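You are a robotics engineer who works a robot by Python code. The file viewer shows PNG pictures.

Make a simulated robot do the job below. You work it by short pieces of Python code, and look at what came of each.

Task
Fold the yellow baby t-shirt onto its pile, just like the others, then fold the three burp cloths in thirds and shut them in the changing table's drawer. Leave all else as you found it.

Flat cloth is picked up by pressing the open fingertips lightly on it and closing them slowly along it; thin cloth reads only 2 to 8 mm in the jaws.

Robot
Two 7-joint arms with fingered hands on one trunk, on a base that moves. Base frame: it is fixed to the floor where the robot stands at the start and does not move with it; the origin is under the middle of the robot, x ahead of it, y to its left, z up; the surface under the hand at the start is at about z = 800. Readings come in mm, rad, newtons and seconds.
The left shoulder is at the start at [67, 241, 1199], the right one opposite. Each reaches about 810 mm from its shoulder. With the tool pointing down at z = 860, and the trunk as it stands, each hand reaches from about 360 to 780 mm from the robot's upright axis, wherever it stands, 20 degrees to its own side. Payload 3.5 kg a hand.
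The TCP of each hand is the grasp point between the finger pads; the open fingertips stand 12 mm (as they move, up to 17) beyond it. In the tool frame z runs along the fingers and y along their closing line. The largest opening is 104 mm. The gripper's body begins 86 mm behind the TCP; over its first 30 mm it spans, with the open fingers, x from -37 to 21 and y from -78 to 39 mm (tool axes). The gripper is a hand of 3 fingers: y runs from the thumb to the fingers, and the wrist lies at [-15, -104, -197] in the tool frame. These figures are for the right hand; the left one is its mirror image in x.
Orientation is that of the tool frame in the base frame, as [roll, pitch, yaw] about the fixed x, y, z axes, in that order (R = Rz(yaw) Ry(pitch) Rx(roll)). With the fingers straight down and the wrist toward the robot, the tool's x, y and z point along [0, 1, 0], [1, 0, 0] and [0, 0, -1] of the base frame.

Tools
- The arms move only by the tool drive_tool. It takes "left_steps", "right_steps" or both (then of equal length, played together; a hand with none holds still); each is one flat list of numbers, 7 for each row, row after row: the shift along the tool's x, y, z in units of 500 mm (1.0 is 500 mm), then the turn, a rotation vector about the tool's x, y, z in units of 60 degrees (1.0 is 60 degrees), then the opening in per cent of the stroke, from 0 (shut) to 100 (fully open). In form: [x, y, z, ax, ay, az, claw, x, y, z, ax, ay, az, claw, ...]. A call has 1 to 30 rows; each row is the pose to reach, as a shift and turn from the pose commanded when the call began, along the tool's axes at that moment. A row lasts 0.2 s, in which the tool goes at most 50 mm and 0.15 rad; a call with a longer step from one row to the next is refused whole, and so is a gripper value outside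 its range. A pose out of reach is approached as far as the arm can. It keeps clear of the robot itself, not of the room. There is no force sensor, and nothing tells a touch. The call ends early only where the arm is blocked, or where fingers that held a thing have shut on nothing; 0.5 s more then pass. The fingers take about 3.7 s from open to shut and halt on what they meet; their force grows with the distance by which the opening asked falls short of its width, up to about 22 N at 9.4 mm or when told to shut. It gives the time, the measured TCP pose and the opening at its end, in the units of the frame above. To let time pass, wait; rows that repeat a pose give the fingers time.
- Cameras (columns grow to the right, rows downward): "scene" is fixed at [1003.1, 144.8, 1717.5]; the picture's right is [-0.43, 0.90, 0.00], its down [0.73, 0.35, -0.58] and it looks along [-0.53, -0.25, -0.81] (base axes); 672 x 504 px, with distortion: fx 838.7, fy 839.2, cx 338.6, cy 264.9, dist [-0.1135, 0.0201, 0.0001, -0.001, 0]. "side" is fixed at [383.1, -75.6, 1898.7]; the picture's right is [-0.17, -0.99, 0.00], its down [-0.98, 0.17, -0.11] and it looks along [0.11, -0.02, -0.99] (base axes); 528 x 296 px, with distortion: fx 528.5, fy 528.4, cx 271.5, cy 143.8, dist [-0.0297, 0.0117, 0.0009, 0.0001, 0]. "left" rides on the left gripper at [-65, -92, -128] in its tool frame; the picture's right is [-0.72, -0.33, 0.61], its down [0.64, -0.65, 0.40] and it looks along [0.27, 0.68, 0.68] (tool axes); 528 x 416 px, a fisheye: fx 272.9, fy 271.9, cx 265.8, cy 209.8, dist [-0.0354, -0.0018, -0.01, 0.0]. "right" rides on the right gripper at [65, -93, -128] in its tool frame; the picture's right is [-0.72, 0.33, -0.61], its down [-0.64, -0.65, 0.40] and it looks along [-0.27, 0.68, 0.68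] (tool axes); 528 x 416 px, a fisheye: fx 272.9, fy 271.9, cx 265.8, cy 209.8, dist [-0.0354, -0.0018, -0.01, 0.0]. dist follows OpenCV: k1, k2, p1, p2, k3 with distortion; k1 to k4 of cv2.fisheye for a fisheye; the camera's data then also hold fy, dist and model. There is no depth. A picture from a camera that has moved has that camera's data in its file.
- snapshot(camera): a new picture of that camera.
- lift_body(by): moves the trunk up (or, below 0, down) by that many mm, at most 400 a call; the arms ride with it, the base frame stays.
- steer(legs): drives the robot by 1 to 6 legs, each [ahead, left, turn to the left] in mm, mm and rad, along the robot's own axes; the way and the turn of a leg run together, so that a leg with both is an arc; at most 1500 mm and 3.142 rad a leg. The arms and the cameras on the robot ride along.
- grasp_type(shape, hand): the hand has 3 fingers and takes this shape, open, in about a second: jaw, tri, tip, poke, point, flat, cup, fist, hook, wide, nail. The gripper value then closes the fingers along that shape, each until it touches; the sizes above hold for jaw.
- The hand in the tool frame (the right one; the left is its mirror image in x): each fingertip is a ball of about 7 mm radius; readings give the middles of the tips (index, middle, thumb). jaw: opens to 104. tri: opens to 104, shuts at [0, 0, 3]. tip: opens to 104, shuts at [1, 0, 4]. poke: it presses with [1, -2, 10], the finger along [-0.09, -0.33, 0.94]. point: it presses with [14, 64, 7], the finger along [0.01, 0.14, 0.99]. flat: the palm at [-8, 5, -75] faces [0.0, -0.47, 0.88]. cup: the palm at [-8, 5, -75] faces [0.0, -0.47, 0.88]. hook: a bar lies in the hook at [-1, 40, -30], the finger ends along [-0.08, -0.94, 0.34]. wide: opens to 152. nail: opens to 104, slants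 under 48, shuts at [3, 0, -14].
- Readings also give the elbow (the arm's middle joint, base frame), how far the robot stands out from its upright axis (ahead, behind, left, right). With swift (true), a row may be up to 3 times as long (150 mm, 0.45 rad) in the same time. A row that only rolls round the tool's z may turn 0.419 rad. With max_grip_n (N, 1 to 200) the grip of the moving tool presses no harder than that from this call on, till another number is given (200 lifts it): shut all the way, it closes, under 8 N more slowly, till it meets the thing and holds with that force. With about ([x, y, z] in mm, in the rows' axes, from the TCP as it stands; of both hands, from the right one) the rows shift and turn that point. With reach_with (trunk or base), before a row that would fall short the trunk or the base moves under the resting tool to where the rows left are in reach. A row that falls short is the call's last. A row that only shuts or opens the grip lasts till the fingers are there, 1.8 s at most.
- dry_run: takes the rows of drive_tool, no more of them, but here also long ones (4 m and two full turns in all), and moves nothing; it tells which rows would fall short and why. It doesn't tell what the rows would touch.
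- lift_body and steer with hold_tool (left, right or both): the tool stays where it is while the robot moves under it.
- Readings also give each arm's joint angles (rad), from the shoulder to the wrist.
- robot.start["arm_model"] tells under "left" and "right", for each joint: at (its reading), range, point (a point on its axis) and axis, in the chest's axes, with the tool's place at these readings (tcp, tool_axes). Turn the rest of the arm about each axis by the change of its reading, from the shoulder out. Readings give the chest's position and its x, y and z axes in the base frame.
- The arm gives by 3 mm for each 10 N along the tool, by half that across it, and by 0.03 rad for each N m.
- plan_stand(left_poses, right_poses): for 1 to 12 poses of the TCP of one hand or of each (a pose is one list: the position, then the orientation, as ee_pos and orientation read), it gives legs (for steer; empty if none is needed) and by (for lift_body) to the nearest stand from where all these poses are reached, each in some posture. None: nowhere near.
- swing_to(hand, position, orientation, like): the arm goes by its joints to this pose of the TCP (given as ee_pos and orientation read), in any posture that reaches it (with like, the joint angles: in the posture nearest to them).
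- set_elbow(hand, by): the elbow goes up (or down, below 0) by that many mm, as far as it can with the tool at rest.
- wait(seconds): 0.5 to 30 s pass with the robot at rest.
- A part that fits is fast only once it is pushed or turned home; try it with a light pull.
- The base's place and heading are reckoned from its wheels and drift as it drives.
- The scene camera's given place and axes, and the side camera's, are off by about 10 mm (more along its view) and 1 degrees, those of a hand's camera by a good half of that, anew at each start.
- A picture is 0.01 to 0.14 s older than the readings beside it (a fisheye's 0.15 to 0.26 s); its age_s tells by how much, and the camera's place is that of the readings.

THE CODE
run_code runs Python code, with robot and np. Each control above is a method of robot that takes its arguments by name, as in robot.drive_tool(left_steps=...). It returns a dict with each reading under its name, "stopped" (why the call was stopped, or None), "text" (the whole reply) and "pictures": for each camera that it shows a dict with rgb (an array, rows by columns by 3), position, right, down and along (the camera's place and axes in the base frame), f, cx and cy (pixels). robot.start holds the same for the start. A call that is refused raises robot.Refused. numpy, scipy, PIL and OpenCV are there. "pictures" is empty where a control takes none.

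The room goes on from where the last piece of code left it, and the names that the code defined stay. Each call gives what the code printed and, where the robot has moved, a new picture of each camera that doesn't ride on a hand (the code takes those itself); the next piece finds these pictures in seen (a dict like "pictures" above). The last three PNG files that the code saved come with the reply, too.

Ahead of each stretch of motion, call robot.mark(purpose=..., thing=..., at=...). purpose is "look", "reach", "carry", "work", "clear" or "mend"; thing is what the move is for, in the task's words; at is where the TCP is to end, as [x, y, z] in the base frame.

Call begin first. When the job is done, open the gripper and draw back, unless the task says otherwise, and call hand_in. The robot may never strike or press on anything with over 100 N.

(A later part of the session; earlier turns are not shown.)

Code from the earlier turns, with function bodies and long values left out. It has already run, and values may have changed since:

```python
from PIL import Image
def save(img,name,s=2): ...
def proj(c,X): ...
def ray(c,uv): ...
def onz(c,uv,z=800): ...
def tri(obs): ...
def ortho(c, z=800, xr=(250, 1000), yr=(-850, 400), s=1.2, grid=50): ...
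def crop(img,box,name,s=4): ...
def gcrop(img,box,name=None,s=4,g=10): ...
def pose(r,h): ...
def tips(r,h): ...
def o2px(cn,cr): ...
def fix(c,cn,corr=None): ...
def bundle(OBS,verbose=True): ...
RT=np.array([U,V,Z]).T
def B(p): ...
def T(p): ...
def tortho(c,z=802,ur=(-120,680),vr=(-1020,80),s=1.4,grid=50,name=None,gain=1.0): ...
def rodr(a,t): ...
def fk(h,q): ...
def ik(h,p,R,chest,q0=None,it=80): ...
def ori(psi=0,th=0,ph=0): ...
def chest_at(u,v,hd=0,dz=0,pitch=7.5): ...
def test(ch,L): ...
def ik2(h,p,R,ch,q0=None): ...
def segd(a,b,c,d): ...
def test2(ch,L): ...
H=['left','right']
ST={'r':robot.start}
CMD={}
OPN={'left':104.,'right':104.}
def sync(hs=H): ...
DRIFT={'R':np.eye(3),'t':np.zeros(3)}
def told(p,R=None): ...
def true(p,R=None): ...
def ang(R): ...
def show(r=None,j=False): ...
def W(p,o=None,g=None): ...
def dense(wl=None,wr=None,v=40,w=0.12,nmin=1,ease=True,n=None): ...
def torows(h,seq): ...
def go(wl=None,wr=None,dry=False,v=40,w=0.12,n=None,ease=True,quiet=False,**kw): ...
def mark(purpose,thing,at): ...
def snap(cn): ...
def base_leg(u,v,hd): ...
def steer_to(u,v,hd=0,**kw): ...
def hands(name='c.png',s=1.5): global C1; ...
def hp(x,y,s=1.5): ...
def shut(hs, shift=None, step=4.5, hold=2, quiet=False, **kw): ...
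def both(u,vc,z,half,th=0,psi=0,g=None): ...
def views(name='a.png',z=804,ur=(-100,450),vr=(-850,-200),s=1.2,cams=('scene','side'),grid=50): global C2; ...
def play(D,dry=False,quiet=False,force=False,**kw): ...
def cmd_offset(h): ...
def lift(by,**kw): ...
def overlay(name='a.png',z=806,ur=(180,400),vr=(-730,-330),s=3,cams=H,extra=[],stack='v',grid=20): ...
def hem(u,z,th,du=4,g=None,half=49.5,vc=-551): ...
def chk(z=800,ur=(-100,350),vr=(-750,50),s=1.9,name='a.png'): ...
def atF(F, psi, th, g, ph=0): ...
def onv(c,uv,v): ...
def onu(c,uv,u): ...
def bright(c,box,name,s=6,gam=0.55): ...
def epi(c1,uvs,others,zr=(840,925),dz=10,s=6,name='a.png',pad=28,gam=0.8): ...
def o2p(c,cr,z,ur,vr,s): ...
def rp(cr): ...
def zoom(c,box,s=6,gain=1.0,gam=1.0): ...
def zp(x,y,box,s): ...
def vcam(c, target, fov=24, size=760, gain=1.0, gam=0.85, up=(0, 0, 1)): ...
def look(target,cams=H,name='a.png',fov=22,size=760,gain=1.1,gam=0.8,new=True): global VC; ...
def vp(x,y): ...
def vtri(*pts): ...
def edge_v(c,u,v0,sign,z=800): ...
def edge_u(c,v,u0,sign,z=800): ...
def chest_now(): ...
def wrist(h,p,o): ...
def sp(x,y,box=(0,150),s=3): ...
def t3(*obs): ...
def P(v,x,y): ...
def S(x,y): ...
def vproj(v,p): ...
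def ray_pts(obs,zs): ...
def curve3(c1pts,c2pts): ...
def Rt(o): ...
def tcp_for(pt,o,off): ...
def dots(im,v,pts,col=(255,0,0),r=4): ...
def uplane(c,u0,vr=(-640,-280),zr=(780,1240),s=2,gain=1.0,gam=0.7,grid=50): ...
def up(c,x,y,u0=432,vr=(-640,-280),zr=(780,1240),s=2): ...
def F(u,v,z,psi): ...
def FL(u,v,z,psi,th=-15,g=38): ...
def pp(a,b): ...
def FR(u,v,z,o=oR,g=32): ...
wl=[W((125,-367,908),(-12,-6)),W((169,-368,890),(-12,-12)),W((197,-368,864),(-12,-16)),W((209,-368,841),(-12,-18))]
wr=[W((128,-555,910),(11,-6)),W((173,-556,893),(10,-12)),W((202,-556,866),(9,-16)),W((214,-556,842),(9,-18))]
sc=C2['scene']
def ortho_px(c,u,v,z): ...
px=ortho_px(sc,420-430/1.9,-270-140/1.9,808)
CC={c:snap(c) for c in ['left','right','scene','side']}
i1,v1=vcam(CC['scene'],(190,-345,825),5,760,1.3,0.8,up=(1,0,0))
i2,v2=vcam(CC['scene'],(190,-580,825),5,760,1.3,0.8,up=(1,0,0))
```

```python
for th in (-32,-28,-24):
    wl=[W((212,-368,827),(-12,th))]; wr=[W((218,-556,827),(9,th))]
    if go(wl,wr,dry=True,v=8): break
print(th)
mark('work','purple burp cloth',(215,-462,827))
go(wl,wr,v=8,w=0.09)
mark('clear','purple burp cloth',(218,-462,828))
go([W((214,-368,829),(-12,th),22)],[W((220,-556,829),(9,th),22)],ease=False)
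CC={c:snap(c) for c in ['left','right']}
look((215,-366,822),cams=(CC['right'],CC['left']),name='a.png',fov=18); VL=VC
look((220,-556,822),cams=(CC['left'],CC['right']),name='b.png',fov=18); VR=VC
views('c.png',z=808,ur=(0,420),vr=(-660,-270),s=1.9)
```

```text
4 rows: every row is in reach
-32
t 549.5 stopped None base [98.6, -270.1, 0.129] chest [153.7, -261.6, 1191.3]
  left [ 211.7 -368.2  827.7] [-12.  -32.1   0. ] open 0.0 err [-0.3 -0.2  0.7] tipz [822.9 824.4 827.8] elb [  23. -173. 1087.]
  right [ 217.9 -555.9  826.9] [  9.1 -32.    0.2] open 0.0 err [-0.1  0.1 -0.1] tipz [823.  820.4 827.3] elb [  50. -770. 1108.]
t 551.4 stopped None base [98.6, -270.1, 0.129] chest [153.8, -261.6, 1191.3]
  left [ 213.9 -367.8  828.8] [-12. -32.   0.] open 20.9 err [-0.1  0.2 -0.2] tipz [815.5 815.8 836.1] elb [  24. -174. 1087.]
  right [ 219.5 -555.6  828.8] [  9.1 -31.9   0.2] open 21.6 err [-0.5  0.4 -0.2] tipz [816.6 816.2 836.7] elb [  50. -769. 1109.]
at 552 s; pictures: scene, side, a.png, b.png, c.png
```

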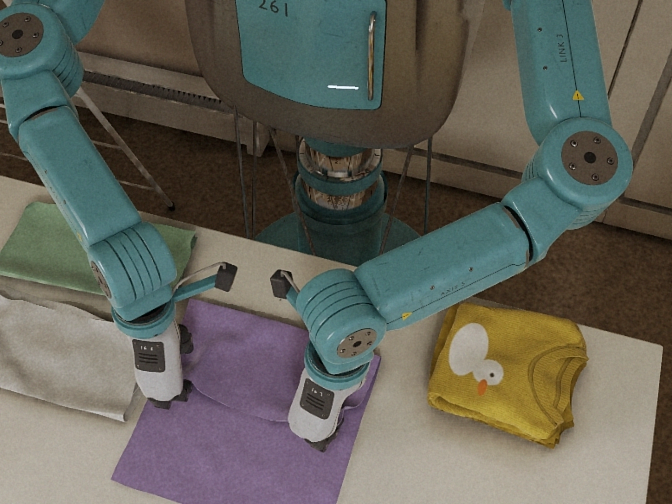

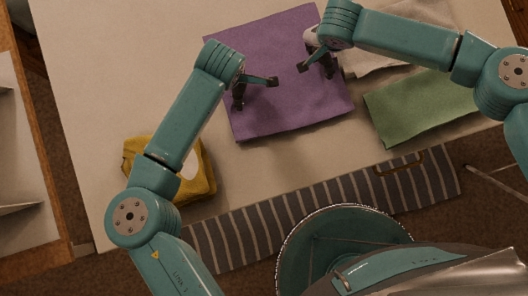

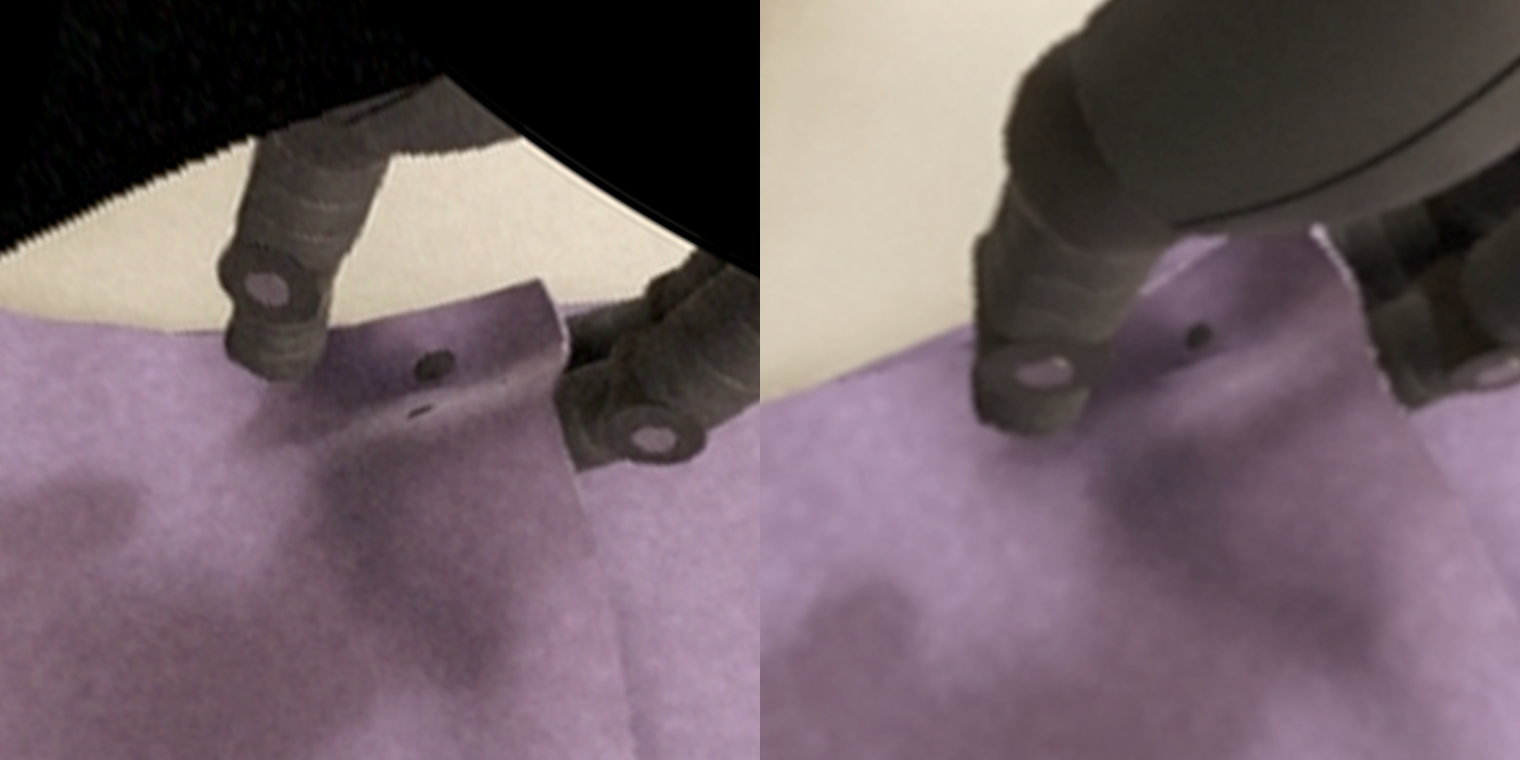

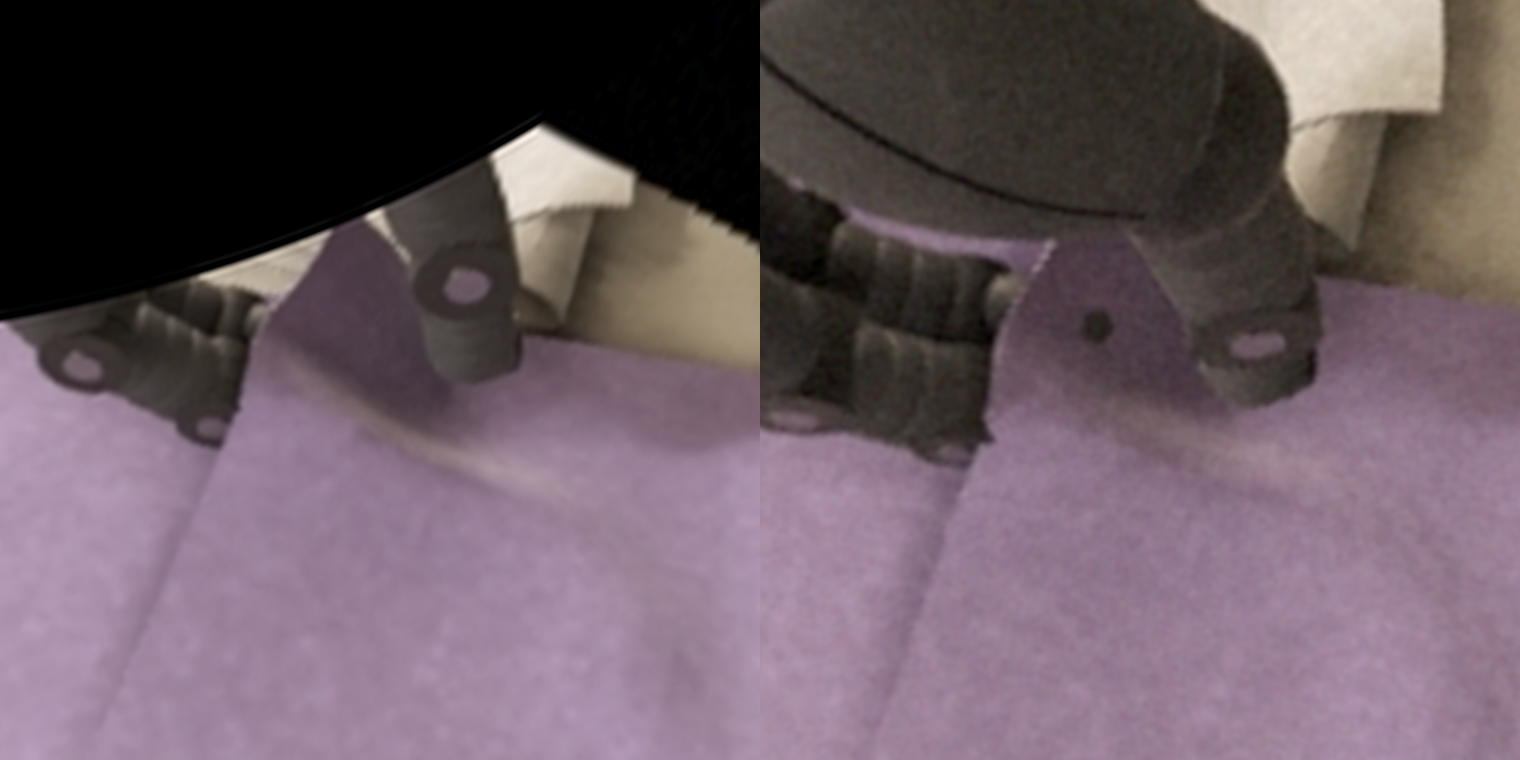

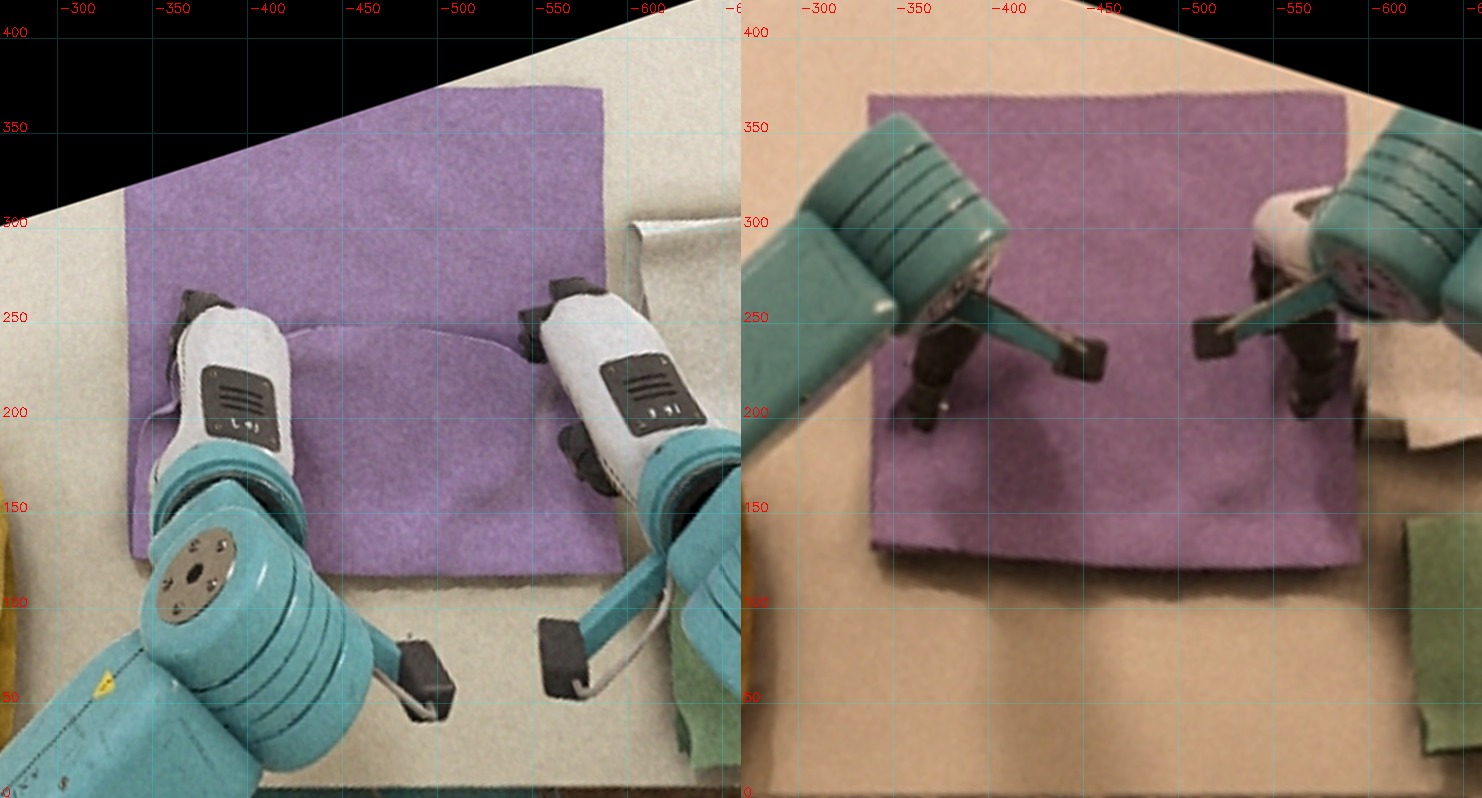

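```python
mark('clear','purple burp cloth',(228,-462,829))
go([W((225,-370,829),(-12,-30),24)],[W((231,-554,829),(9,-30),24)],v=6,ease=False)
CC={c:snap(c) for c in ['left','right']}
look((225,-366,822),cams=(CC['right'],CC['left']),name='a.png',fov=18); VL=VC
look((230,-556,822),cams=(CC['left'],CC['right']),name='b.png',fov=18); VR=VC
views('c.png',z=808,ur=(0,420),vr=(-660,-270),s=1.9)
```

```text
t 552.7 stopped None base [98.6, -270.1, 0.129] chest [153.7, -261.7, 1191.3]
  left [ 225.2 -369.9  829. ] [-12. -30.   0.] open 23.2 err [0.2 0.1 0. ] tipz [815.4 815.1 836.5] elb [  25. -177. 1088.]
  right [ 230.7 -554.1  829. ] [  9.  -30.1  -0.1] open 23.9 err [-0.3 -0.1  0. ] tipz [815.6 816.8 836.3] elb [  51. -764. 1110.]
at 553 s; pictures: scene, side, a.png, b.png, c.png
```

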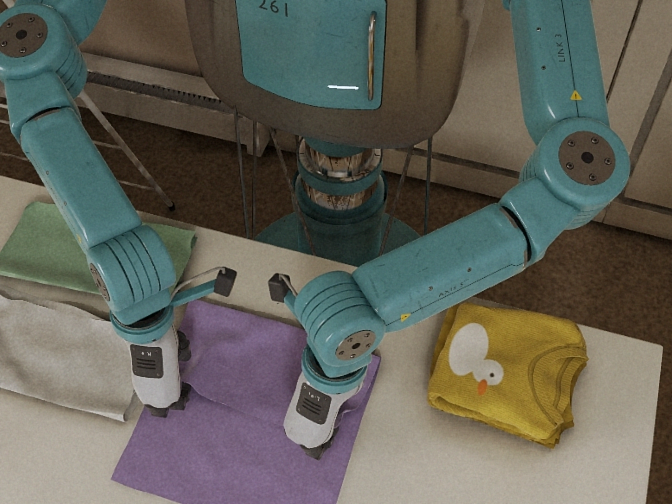

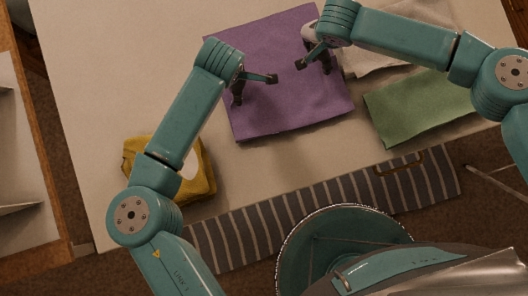

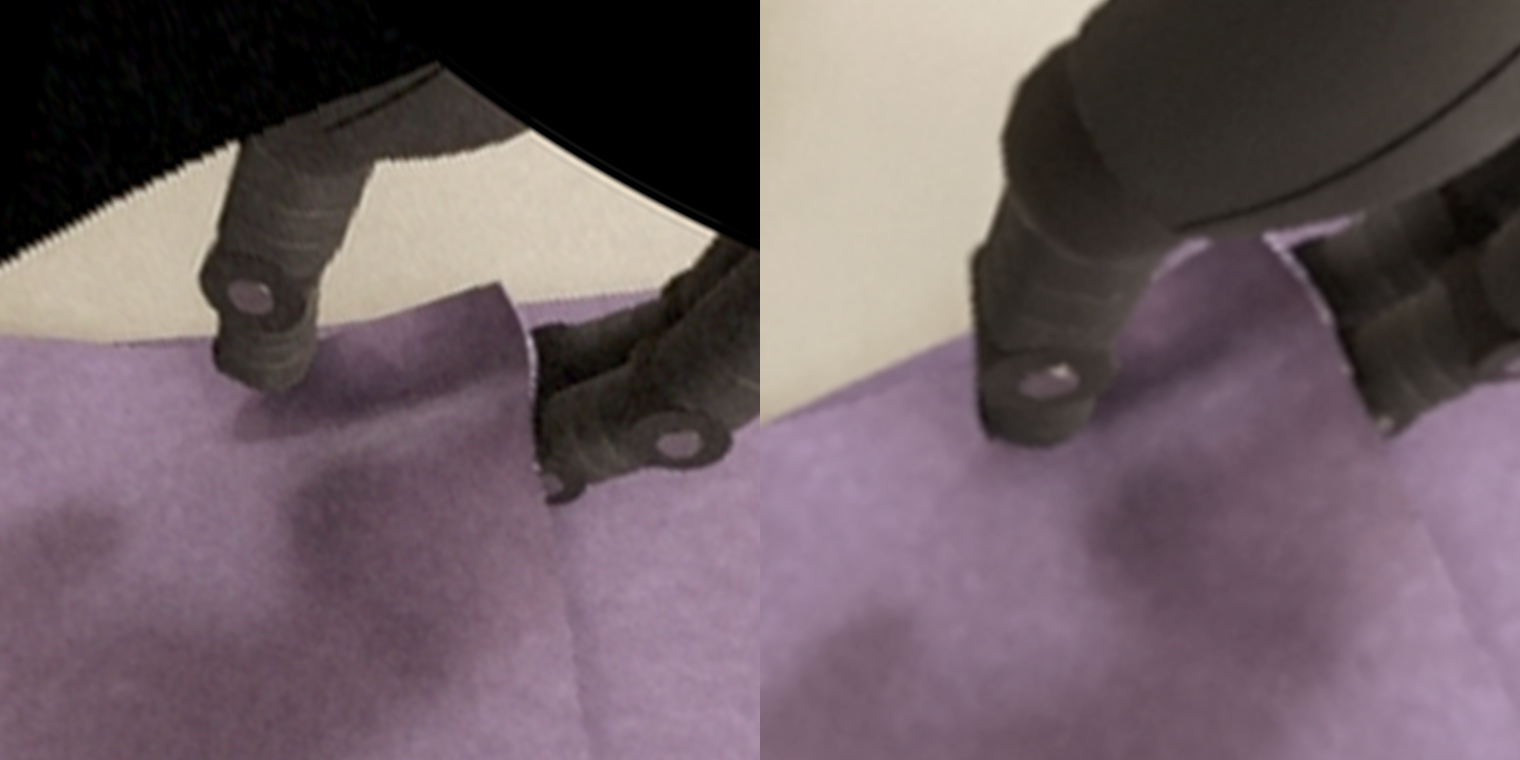

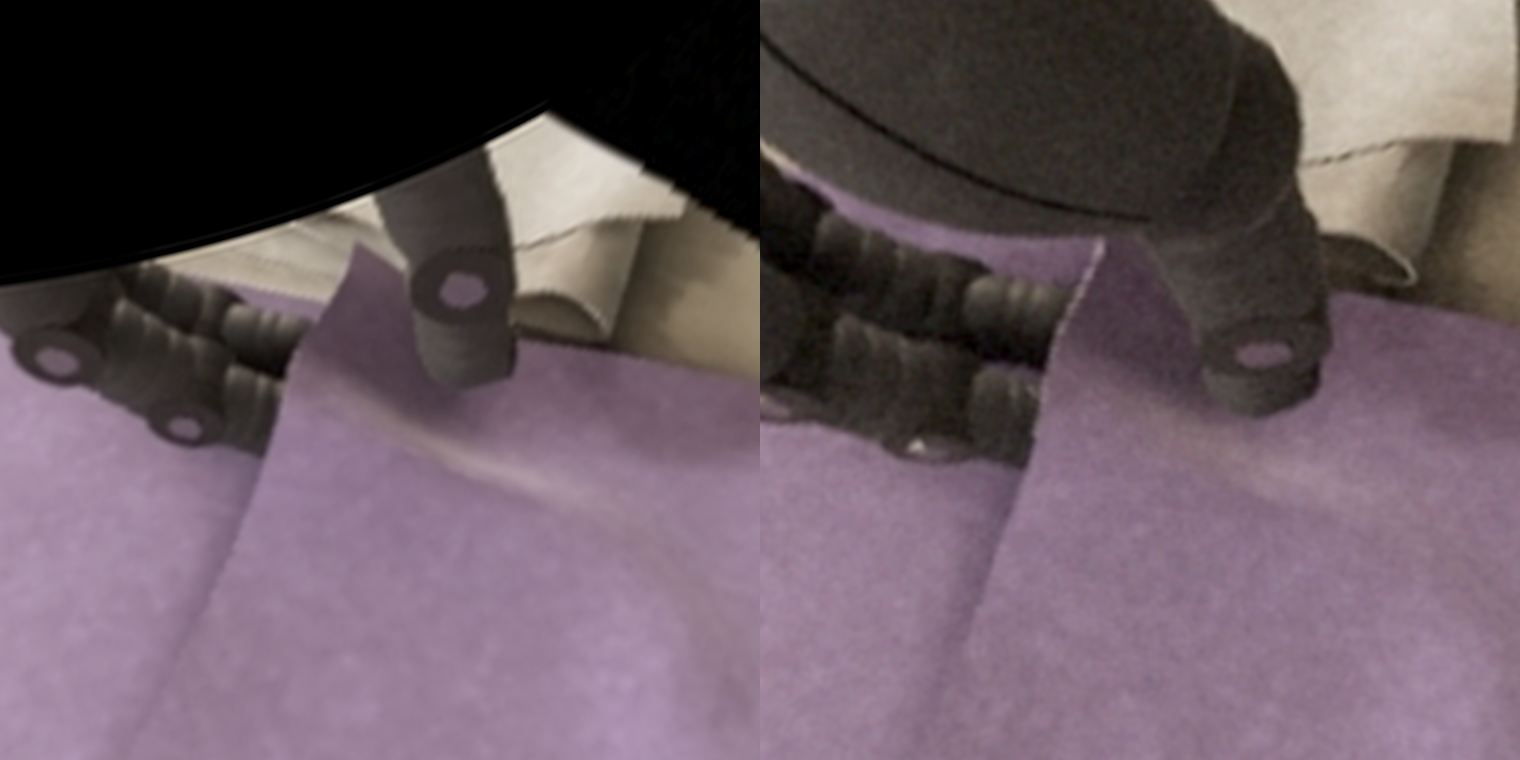

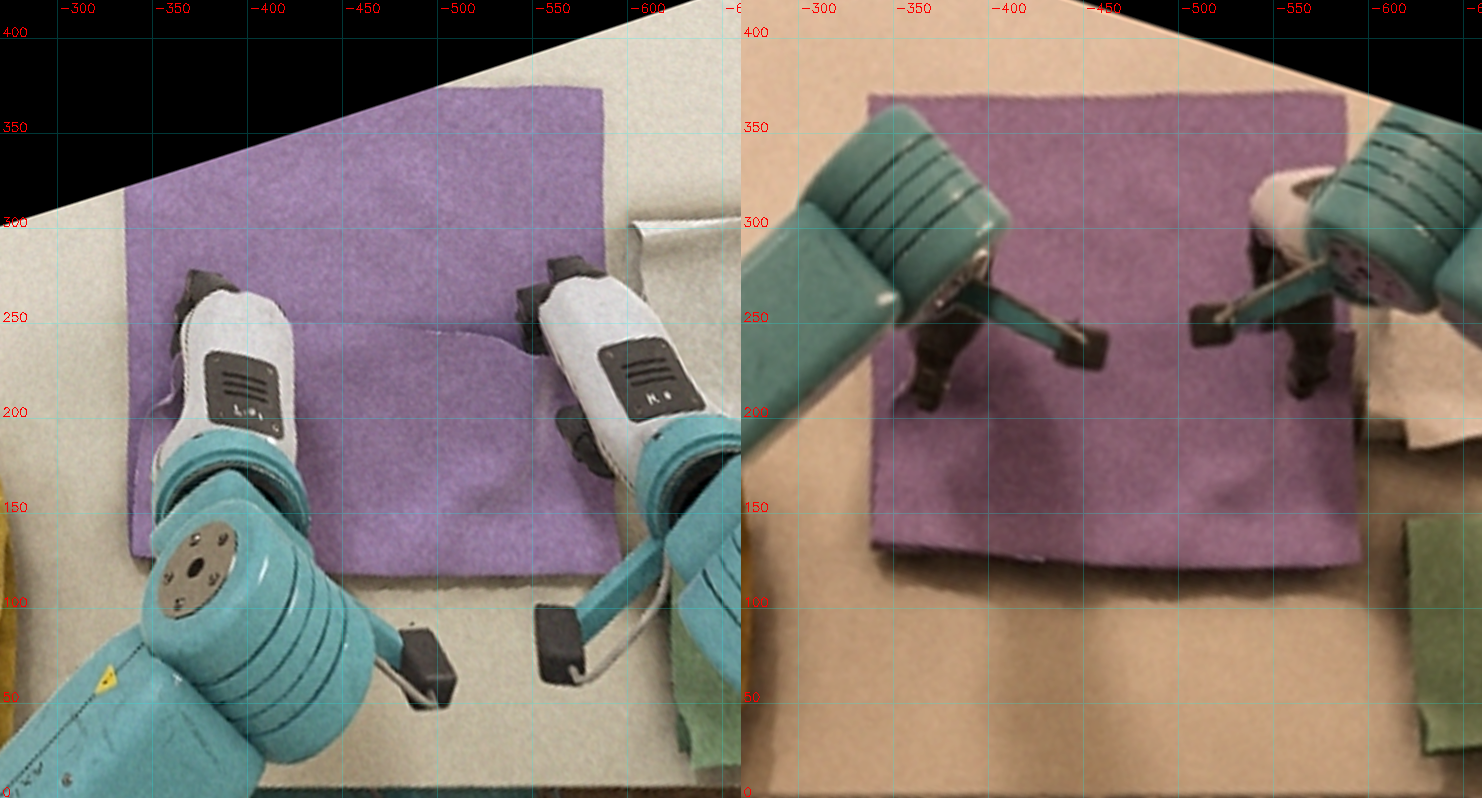

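```python
wl=[W((245,-367,826),(-12,-20),26),W((272,-363,823),(-10,-6),29),W((315,-359,828),(-8,0),30),W((345,-358,824),(-8,0.5),30)]
wr=[W((250,-557,826),(9,-20),26),W((275,-563,823),(9,-6),29),W((317,-567,828),(10,0),30),W((347,-570,824),(10,0.5),30)]
mark('reach','purple burp cloth',(346,-464,824))
go(wl,wr,v=[10,12,20,16])
views('a.png',z=805,ur=(60,420),vr=(-660,-270),s=1.9)
CC={c:snap(c) for c in ['left','right']}
look((300,-380,808),cams=(CC['right'],CC['left']),name='b.png',fov=26); VL=VC
look((300,-550,808),cams=(CC['left'],CC['right']),name='c.png',fov=26); VR=VC
```

```text
t 555.1 stopped None base [98.6, -270.1, 0.129] chest [153.7, -261.6, 1191.4]
  left [ 344.9 -358.   824.4] [-8.   0.5  0. ] open 29.0 err [-0.1  0.   0.4] tipz [820.9 820.7 821.1] elb [  17. -171. 1074.]
  right [ 346.7 -569.6  824.4] [10.2  0.4  0.4] open 30.1 err [-0.3  0.4  0.4] tipz [820.6 820.3 821.4] elb [  48. -785. 1105.]
at 555 s; pictures: scene, side, a.png, b.png, c.png
```

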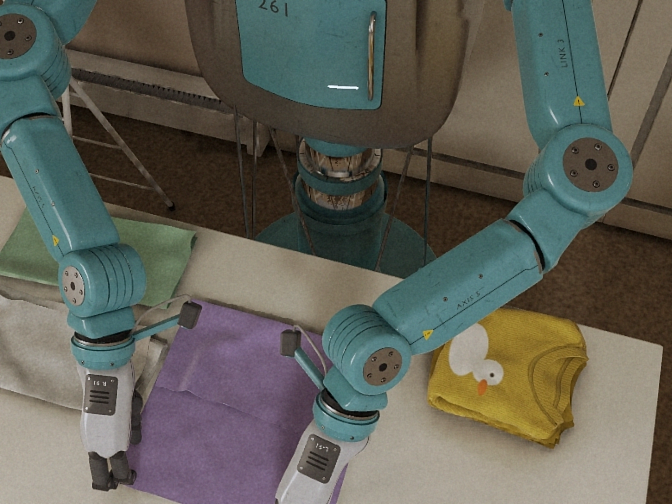

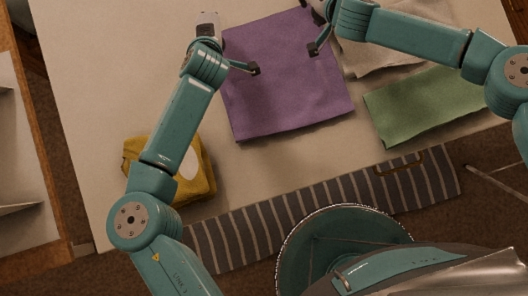

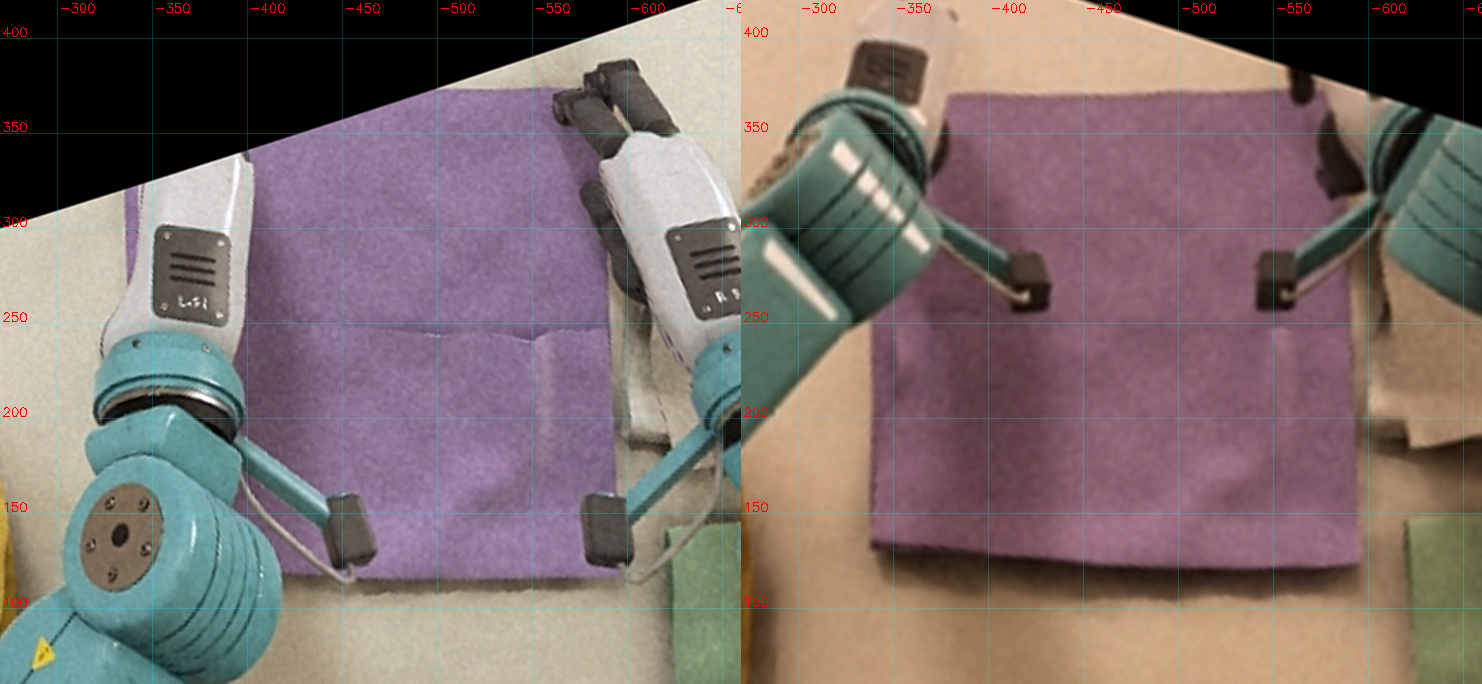

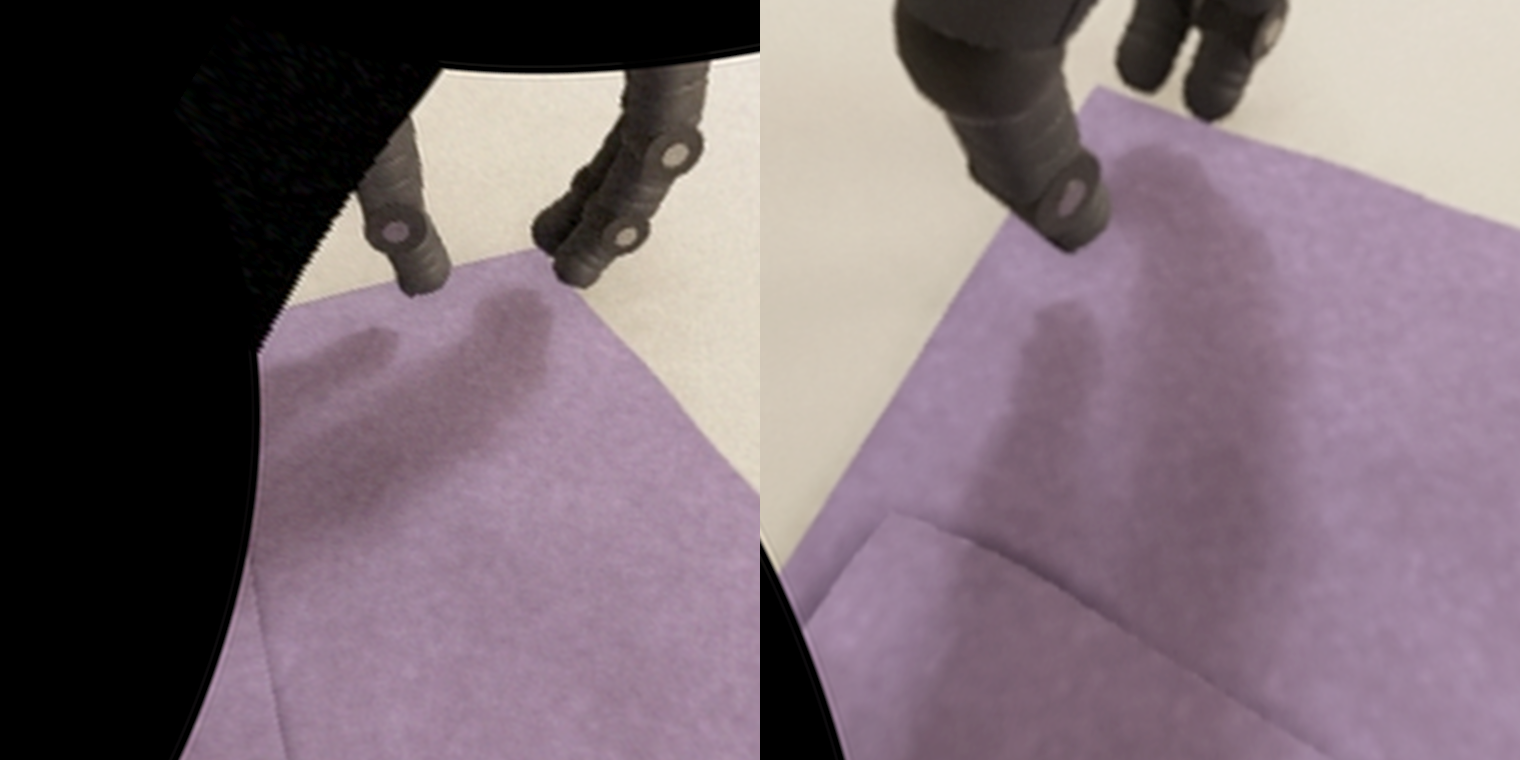

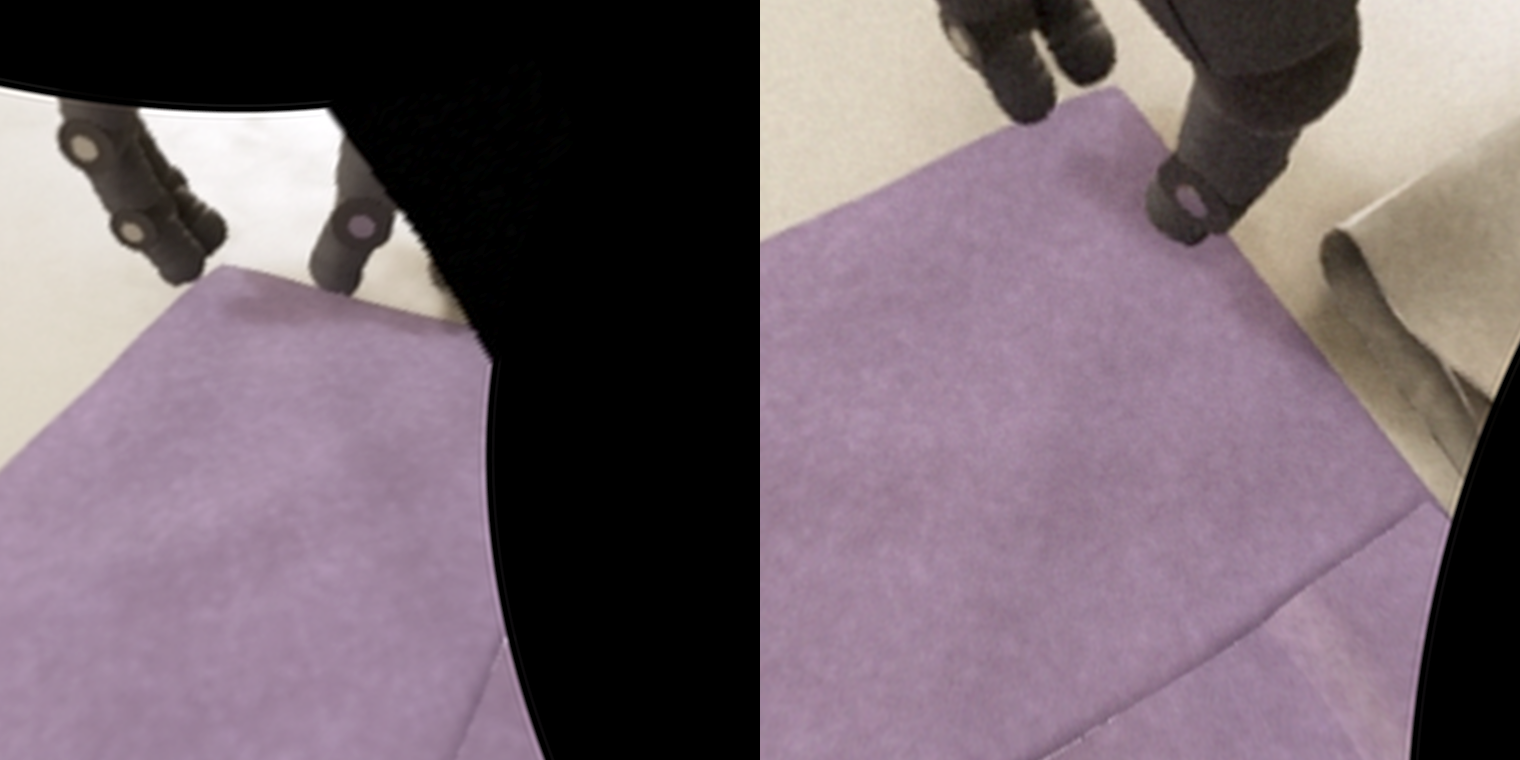

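```python
def oz(v,x,y,z): 
    c,px=P(v,x,y); return np.round(T(onz(c,px,z))[0],1)
print('L corner',oz(VL[1],337,87,802.5),'edge',oz(VL[1],500,135,802.5),'side',oz(VL[1],180,325,802.5))
print('R corner',oz(VR[1],358,88,802.5),'edge',oz(VR[1],200,150,802.5),'side',oz(VR[1],520,300,802.5), 'from L',oz(VR[0],225,265,802.5), t3(P(VR[0],225,265),P(VR[1],358,88)))
print('flap L corner',oz(VL[1],130,512,806),oz(VL[1],400,645,806),'R',oz(VR[1],668,500,806),oz(VR[1],400,690,806))
for h in H: print(h,np.round(T(true(tips(ST['r'],h))),1))
```

```text
L corner [ 373.8 -334.6  802.5] edge [ 375.8 -378.1  802.5] side [ 296.7 -334.2  802.5]
R corner [ 373.6 -586.2  802.5] edge [ 376.  -543.6  802.5] side [ 303.  -587.7  802.5] from L [ 372.7 -586.9  802.5] (array([ 372. , -585.6,  803.8]), [[-0.3, -0.2], [-0.3, 0.4]])
flap L corner [ 256.5 -348.3  806. ] [ 255.6 -403.9  806. ] R [ 250.5 -586.5  806. ] [ 247.  -523.5  806. ]
left [[ 366.  -367.7  820.9]
 [ 369.2 -350.8  820.7]
 [ 323.2 -353.9  821.1]]
right [[ 367.1 -560.   820.6]
 [ 370.  -576.3  820.3]
 [ 324.2 -573.8  821.4]]
at 555 s; pictures: none, as the robot has not moved
```

```python
mark('reach','purple burp cloth',(347,-462,811))
go([W((346.5,-357,810.6),(-8,0.4),30)],[W((348,-566,810.6),(10,0.4),30)],v=6,ease=False)
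```

```text
t 556.2 stopped None base [98.6, -270.1, 0.129] chest [153.1, -262.0, 1191.6]
  left [ 346.4 -357.7  812.8] [-8.   0.7  0. ] open 29.4 err [-0.1 -0.7  2.2] tipz [809.4 809.2 809. ] elb [  16. -175. 1069.]
  right [ 348.5 -566.1  812.6] [10.2  0.5  0.3] open 30.8 err [ 0.5 -0.1  2. ] tipz [808.8 808.5 809.6] elb [  47. -775. 1097.]
at 556 s; pictures: scene, side
```

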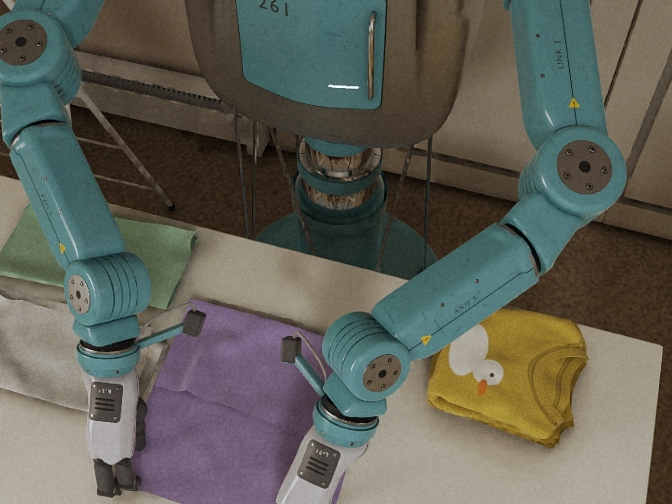

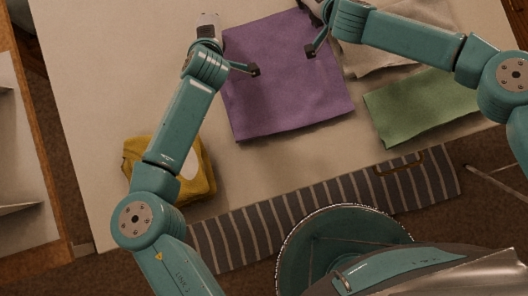

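```python
def shut2(spec,step=3.5,hold=1,**kw):
    # spec: hand -> (shift in table frame, orientation while closing or None)
    g0=max(OPN[h] for h in spec); n=max(1,int(np.ceil((g0-13)/step))); D={}
    for h,(s,o) in spec.items():
        p,R=CMD[h]; s=RT@np.array(s,float); R2=R if o is None else DRIFT['R'].T@ori(*o)
        gs=list(np.linspace(OPN[h],13,n+1)[1:])+[0]*(hold+1)
        D[h]=[(p+s*min(1,(OPN[h]-g)/max(OPN[h]-4,1)),R2,g) for g in gs]
    return play(D,**kw)
mark('reach','purple burp cloth',(336,-462,811))
shut2({'left':((-10,1.4,0),None),'right':((-10,-1.7,0),(10,0.8))})
CC={c:snap(c) for c in ['left','right']}
look((336,-358,815),cams=(CC['right'],CC['left']),name='b.png',fov=16); VL=VC
look((338,-566,815),cams=(CC['left'],CC['right']),name='c.png',fov=16); VR=VC
views('a.png',z=805,ur=(60,420),vr=(-660,-270),s=1.9)
```

```text
t 558.1 stopped None base [98.6, -270.1, 0.129] chest [153.3, -261.8, 1191.5]
  left [ 336.5 -356.   811.7] [-8.   0.7  0. ] open 8.7 err [ 0.  -0.4  1.1] tipz [808.1 808.8 811.8] elb [  12. -166. 1067.]
  right [ 338.  -566.8  812.2] [10.2  0.6  0.4] open 6.7 err [-0.   0.9  1.6] tipz [810.  810.2 812.5] elb [  46. -787. 1097.]
at 558 s; pictures: scene, side, b.png, c.png, a.png
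```

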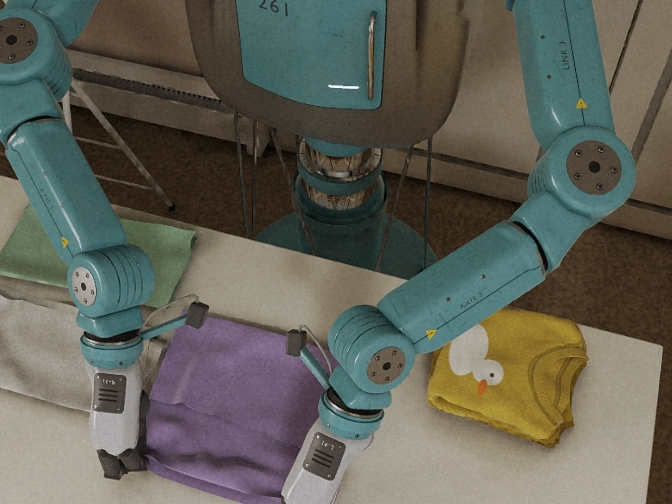

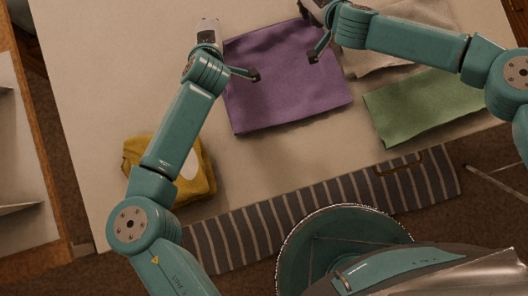

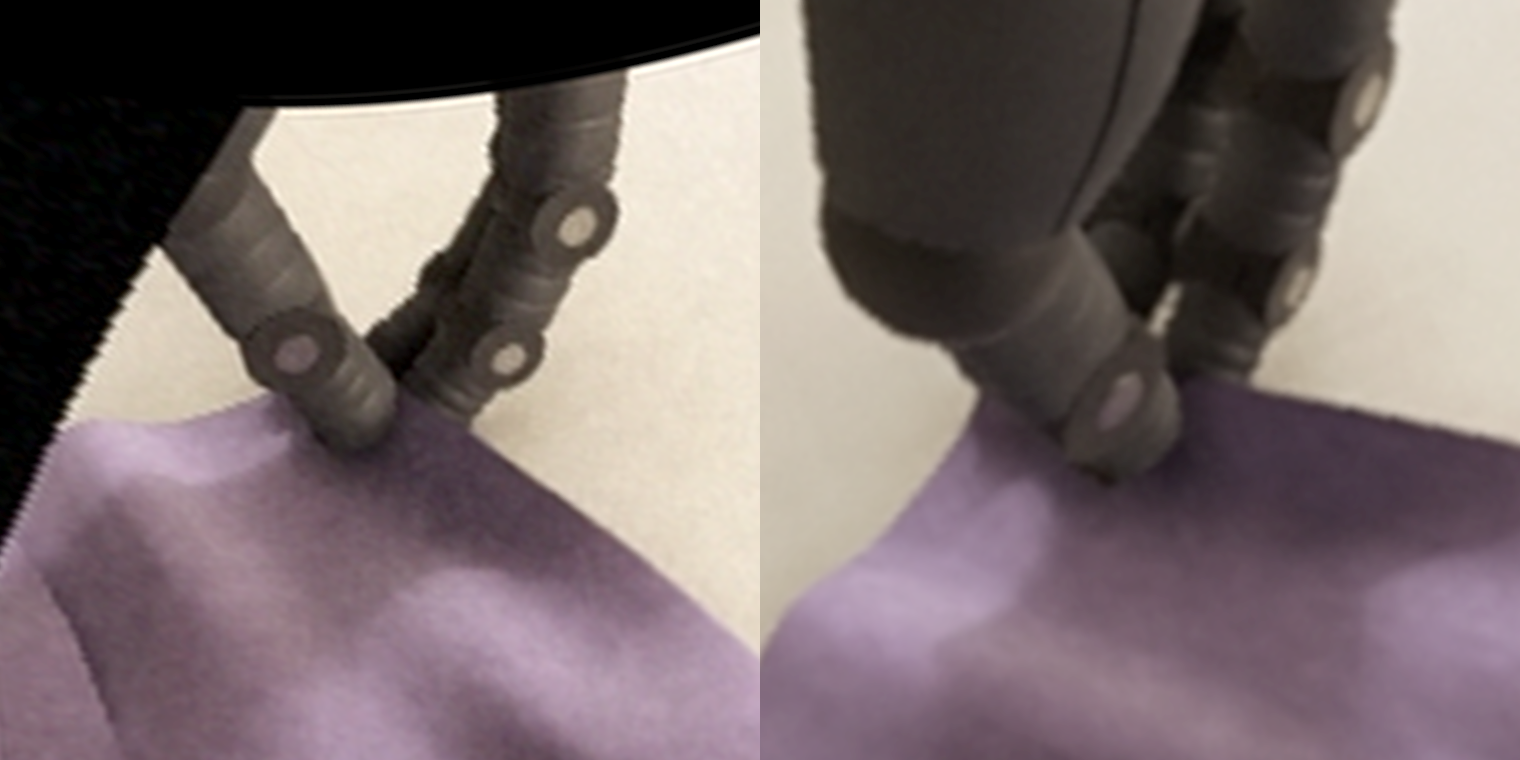

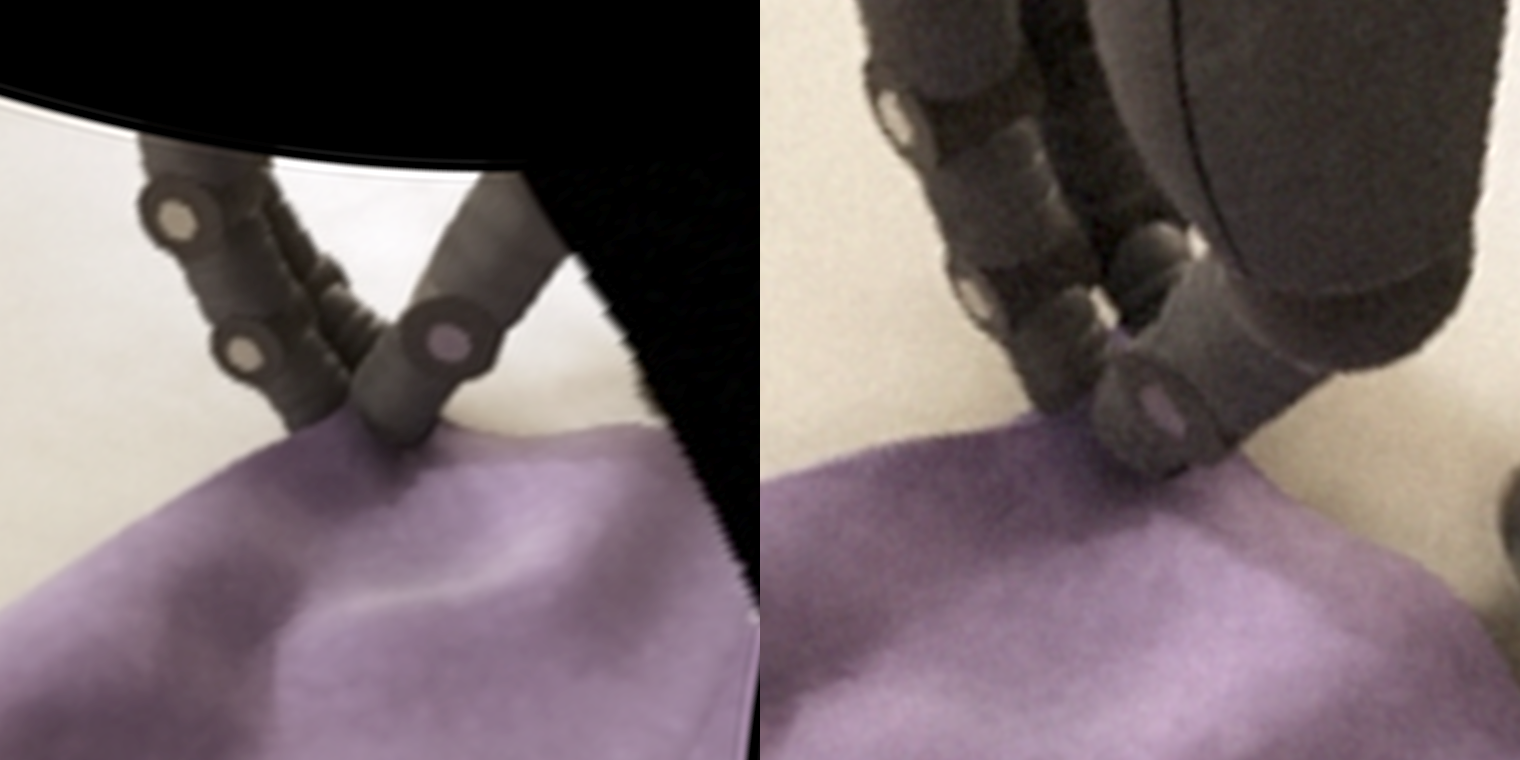

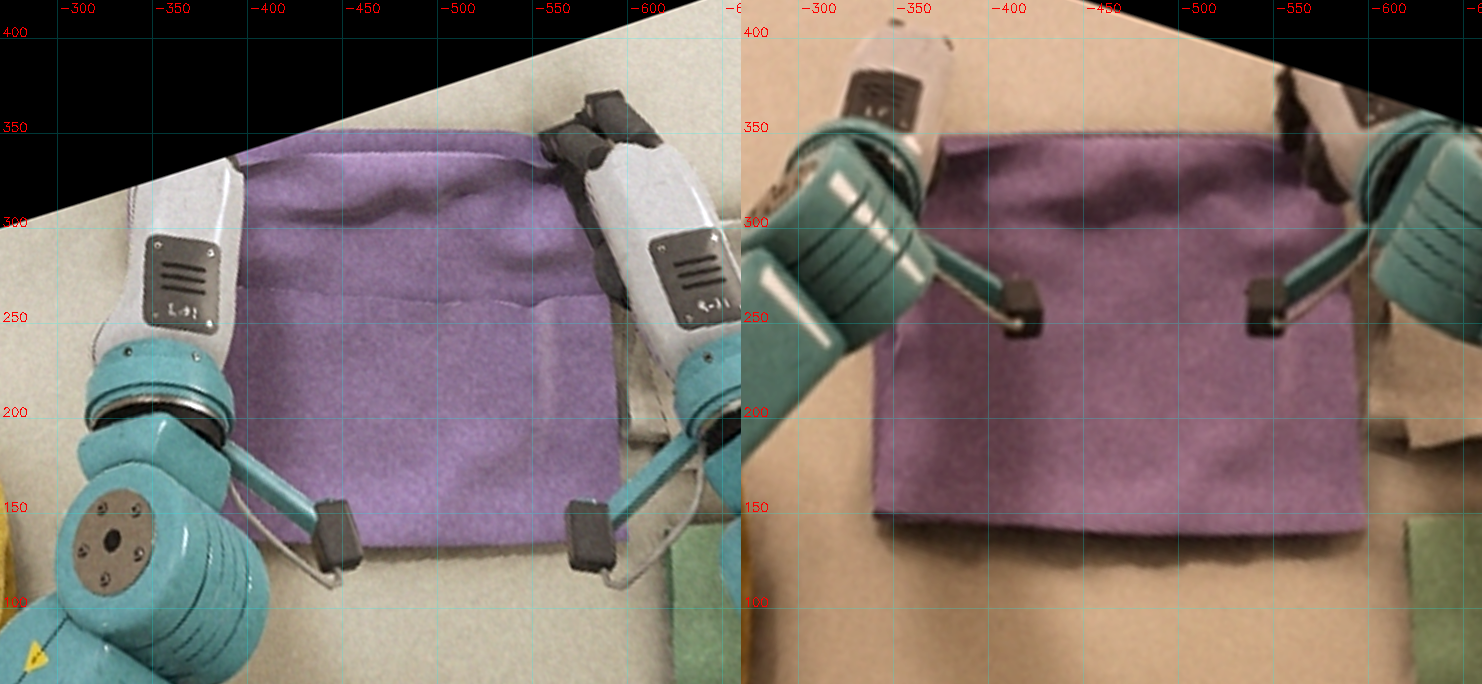

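```python
wl=[W((326,-356,838),(-8,3)),W((302,-357,864),(-8,9)),W((272,-358,873),(-8,15)),W((243,-360,866),(-8,20)),W((221,-361,848),(-8,24))]
wr=[W((327,-567,839),(10,3)),W((300,-568,868),(10,9)),W((266,-568,878),(10,15)),W((233,-569,870),(10,20)),W((210,-570,850),(10,24))]
mark('work','purple burp cloth',(215,-465,849))
go(wl,wr,v=[20,24,24,24,18])
CC={c:snap(c) for c in ['left','right']}
look((230,-400,830),cams=(CC['right'],CC['left']),name='b.png',fov=28); VL=VC
look((225,-530,830),cams=(CC['left'],CC['right']),name='c.png',fov=28); VR=VC
views('a.png',z=808,ur=(60,420),vr=(-660,-270),s=1.9)
```

```text
t 560.8 stopped None base [98.6, -270.1, 0.129] chest [153.9, -261.5, 1191.0]
  left [ 220.2 -361.5  848. ] [-8.3 24.   0.1] open 1.2 err [-0.8 -0.5  0. ] tipz [847.5 847.7 845.9] elb [ -79.  -77. 1036.]
  right [ 209.7 -569.2  849.9] [ 9.9 23.9  0.3] open 0.7 err [-0.3  0.8 -0.1] tipz [849.3 849.9 848.5] elb [  13. -881. 1072.]
at 562 s; pictures: scene, side, b.png, c.png, a.png
```

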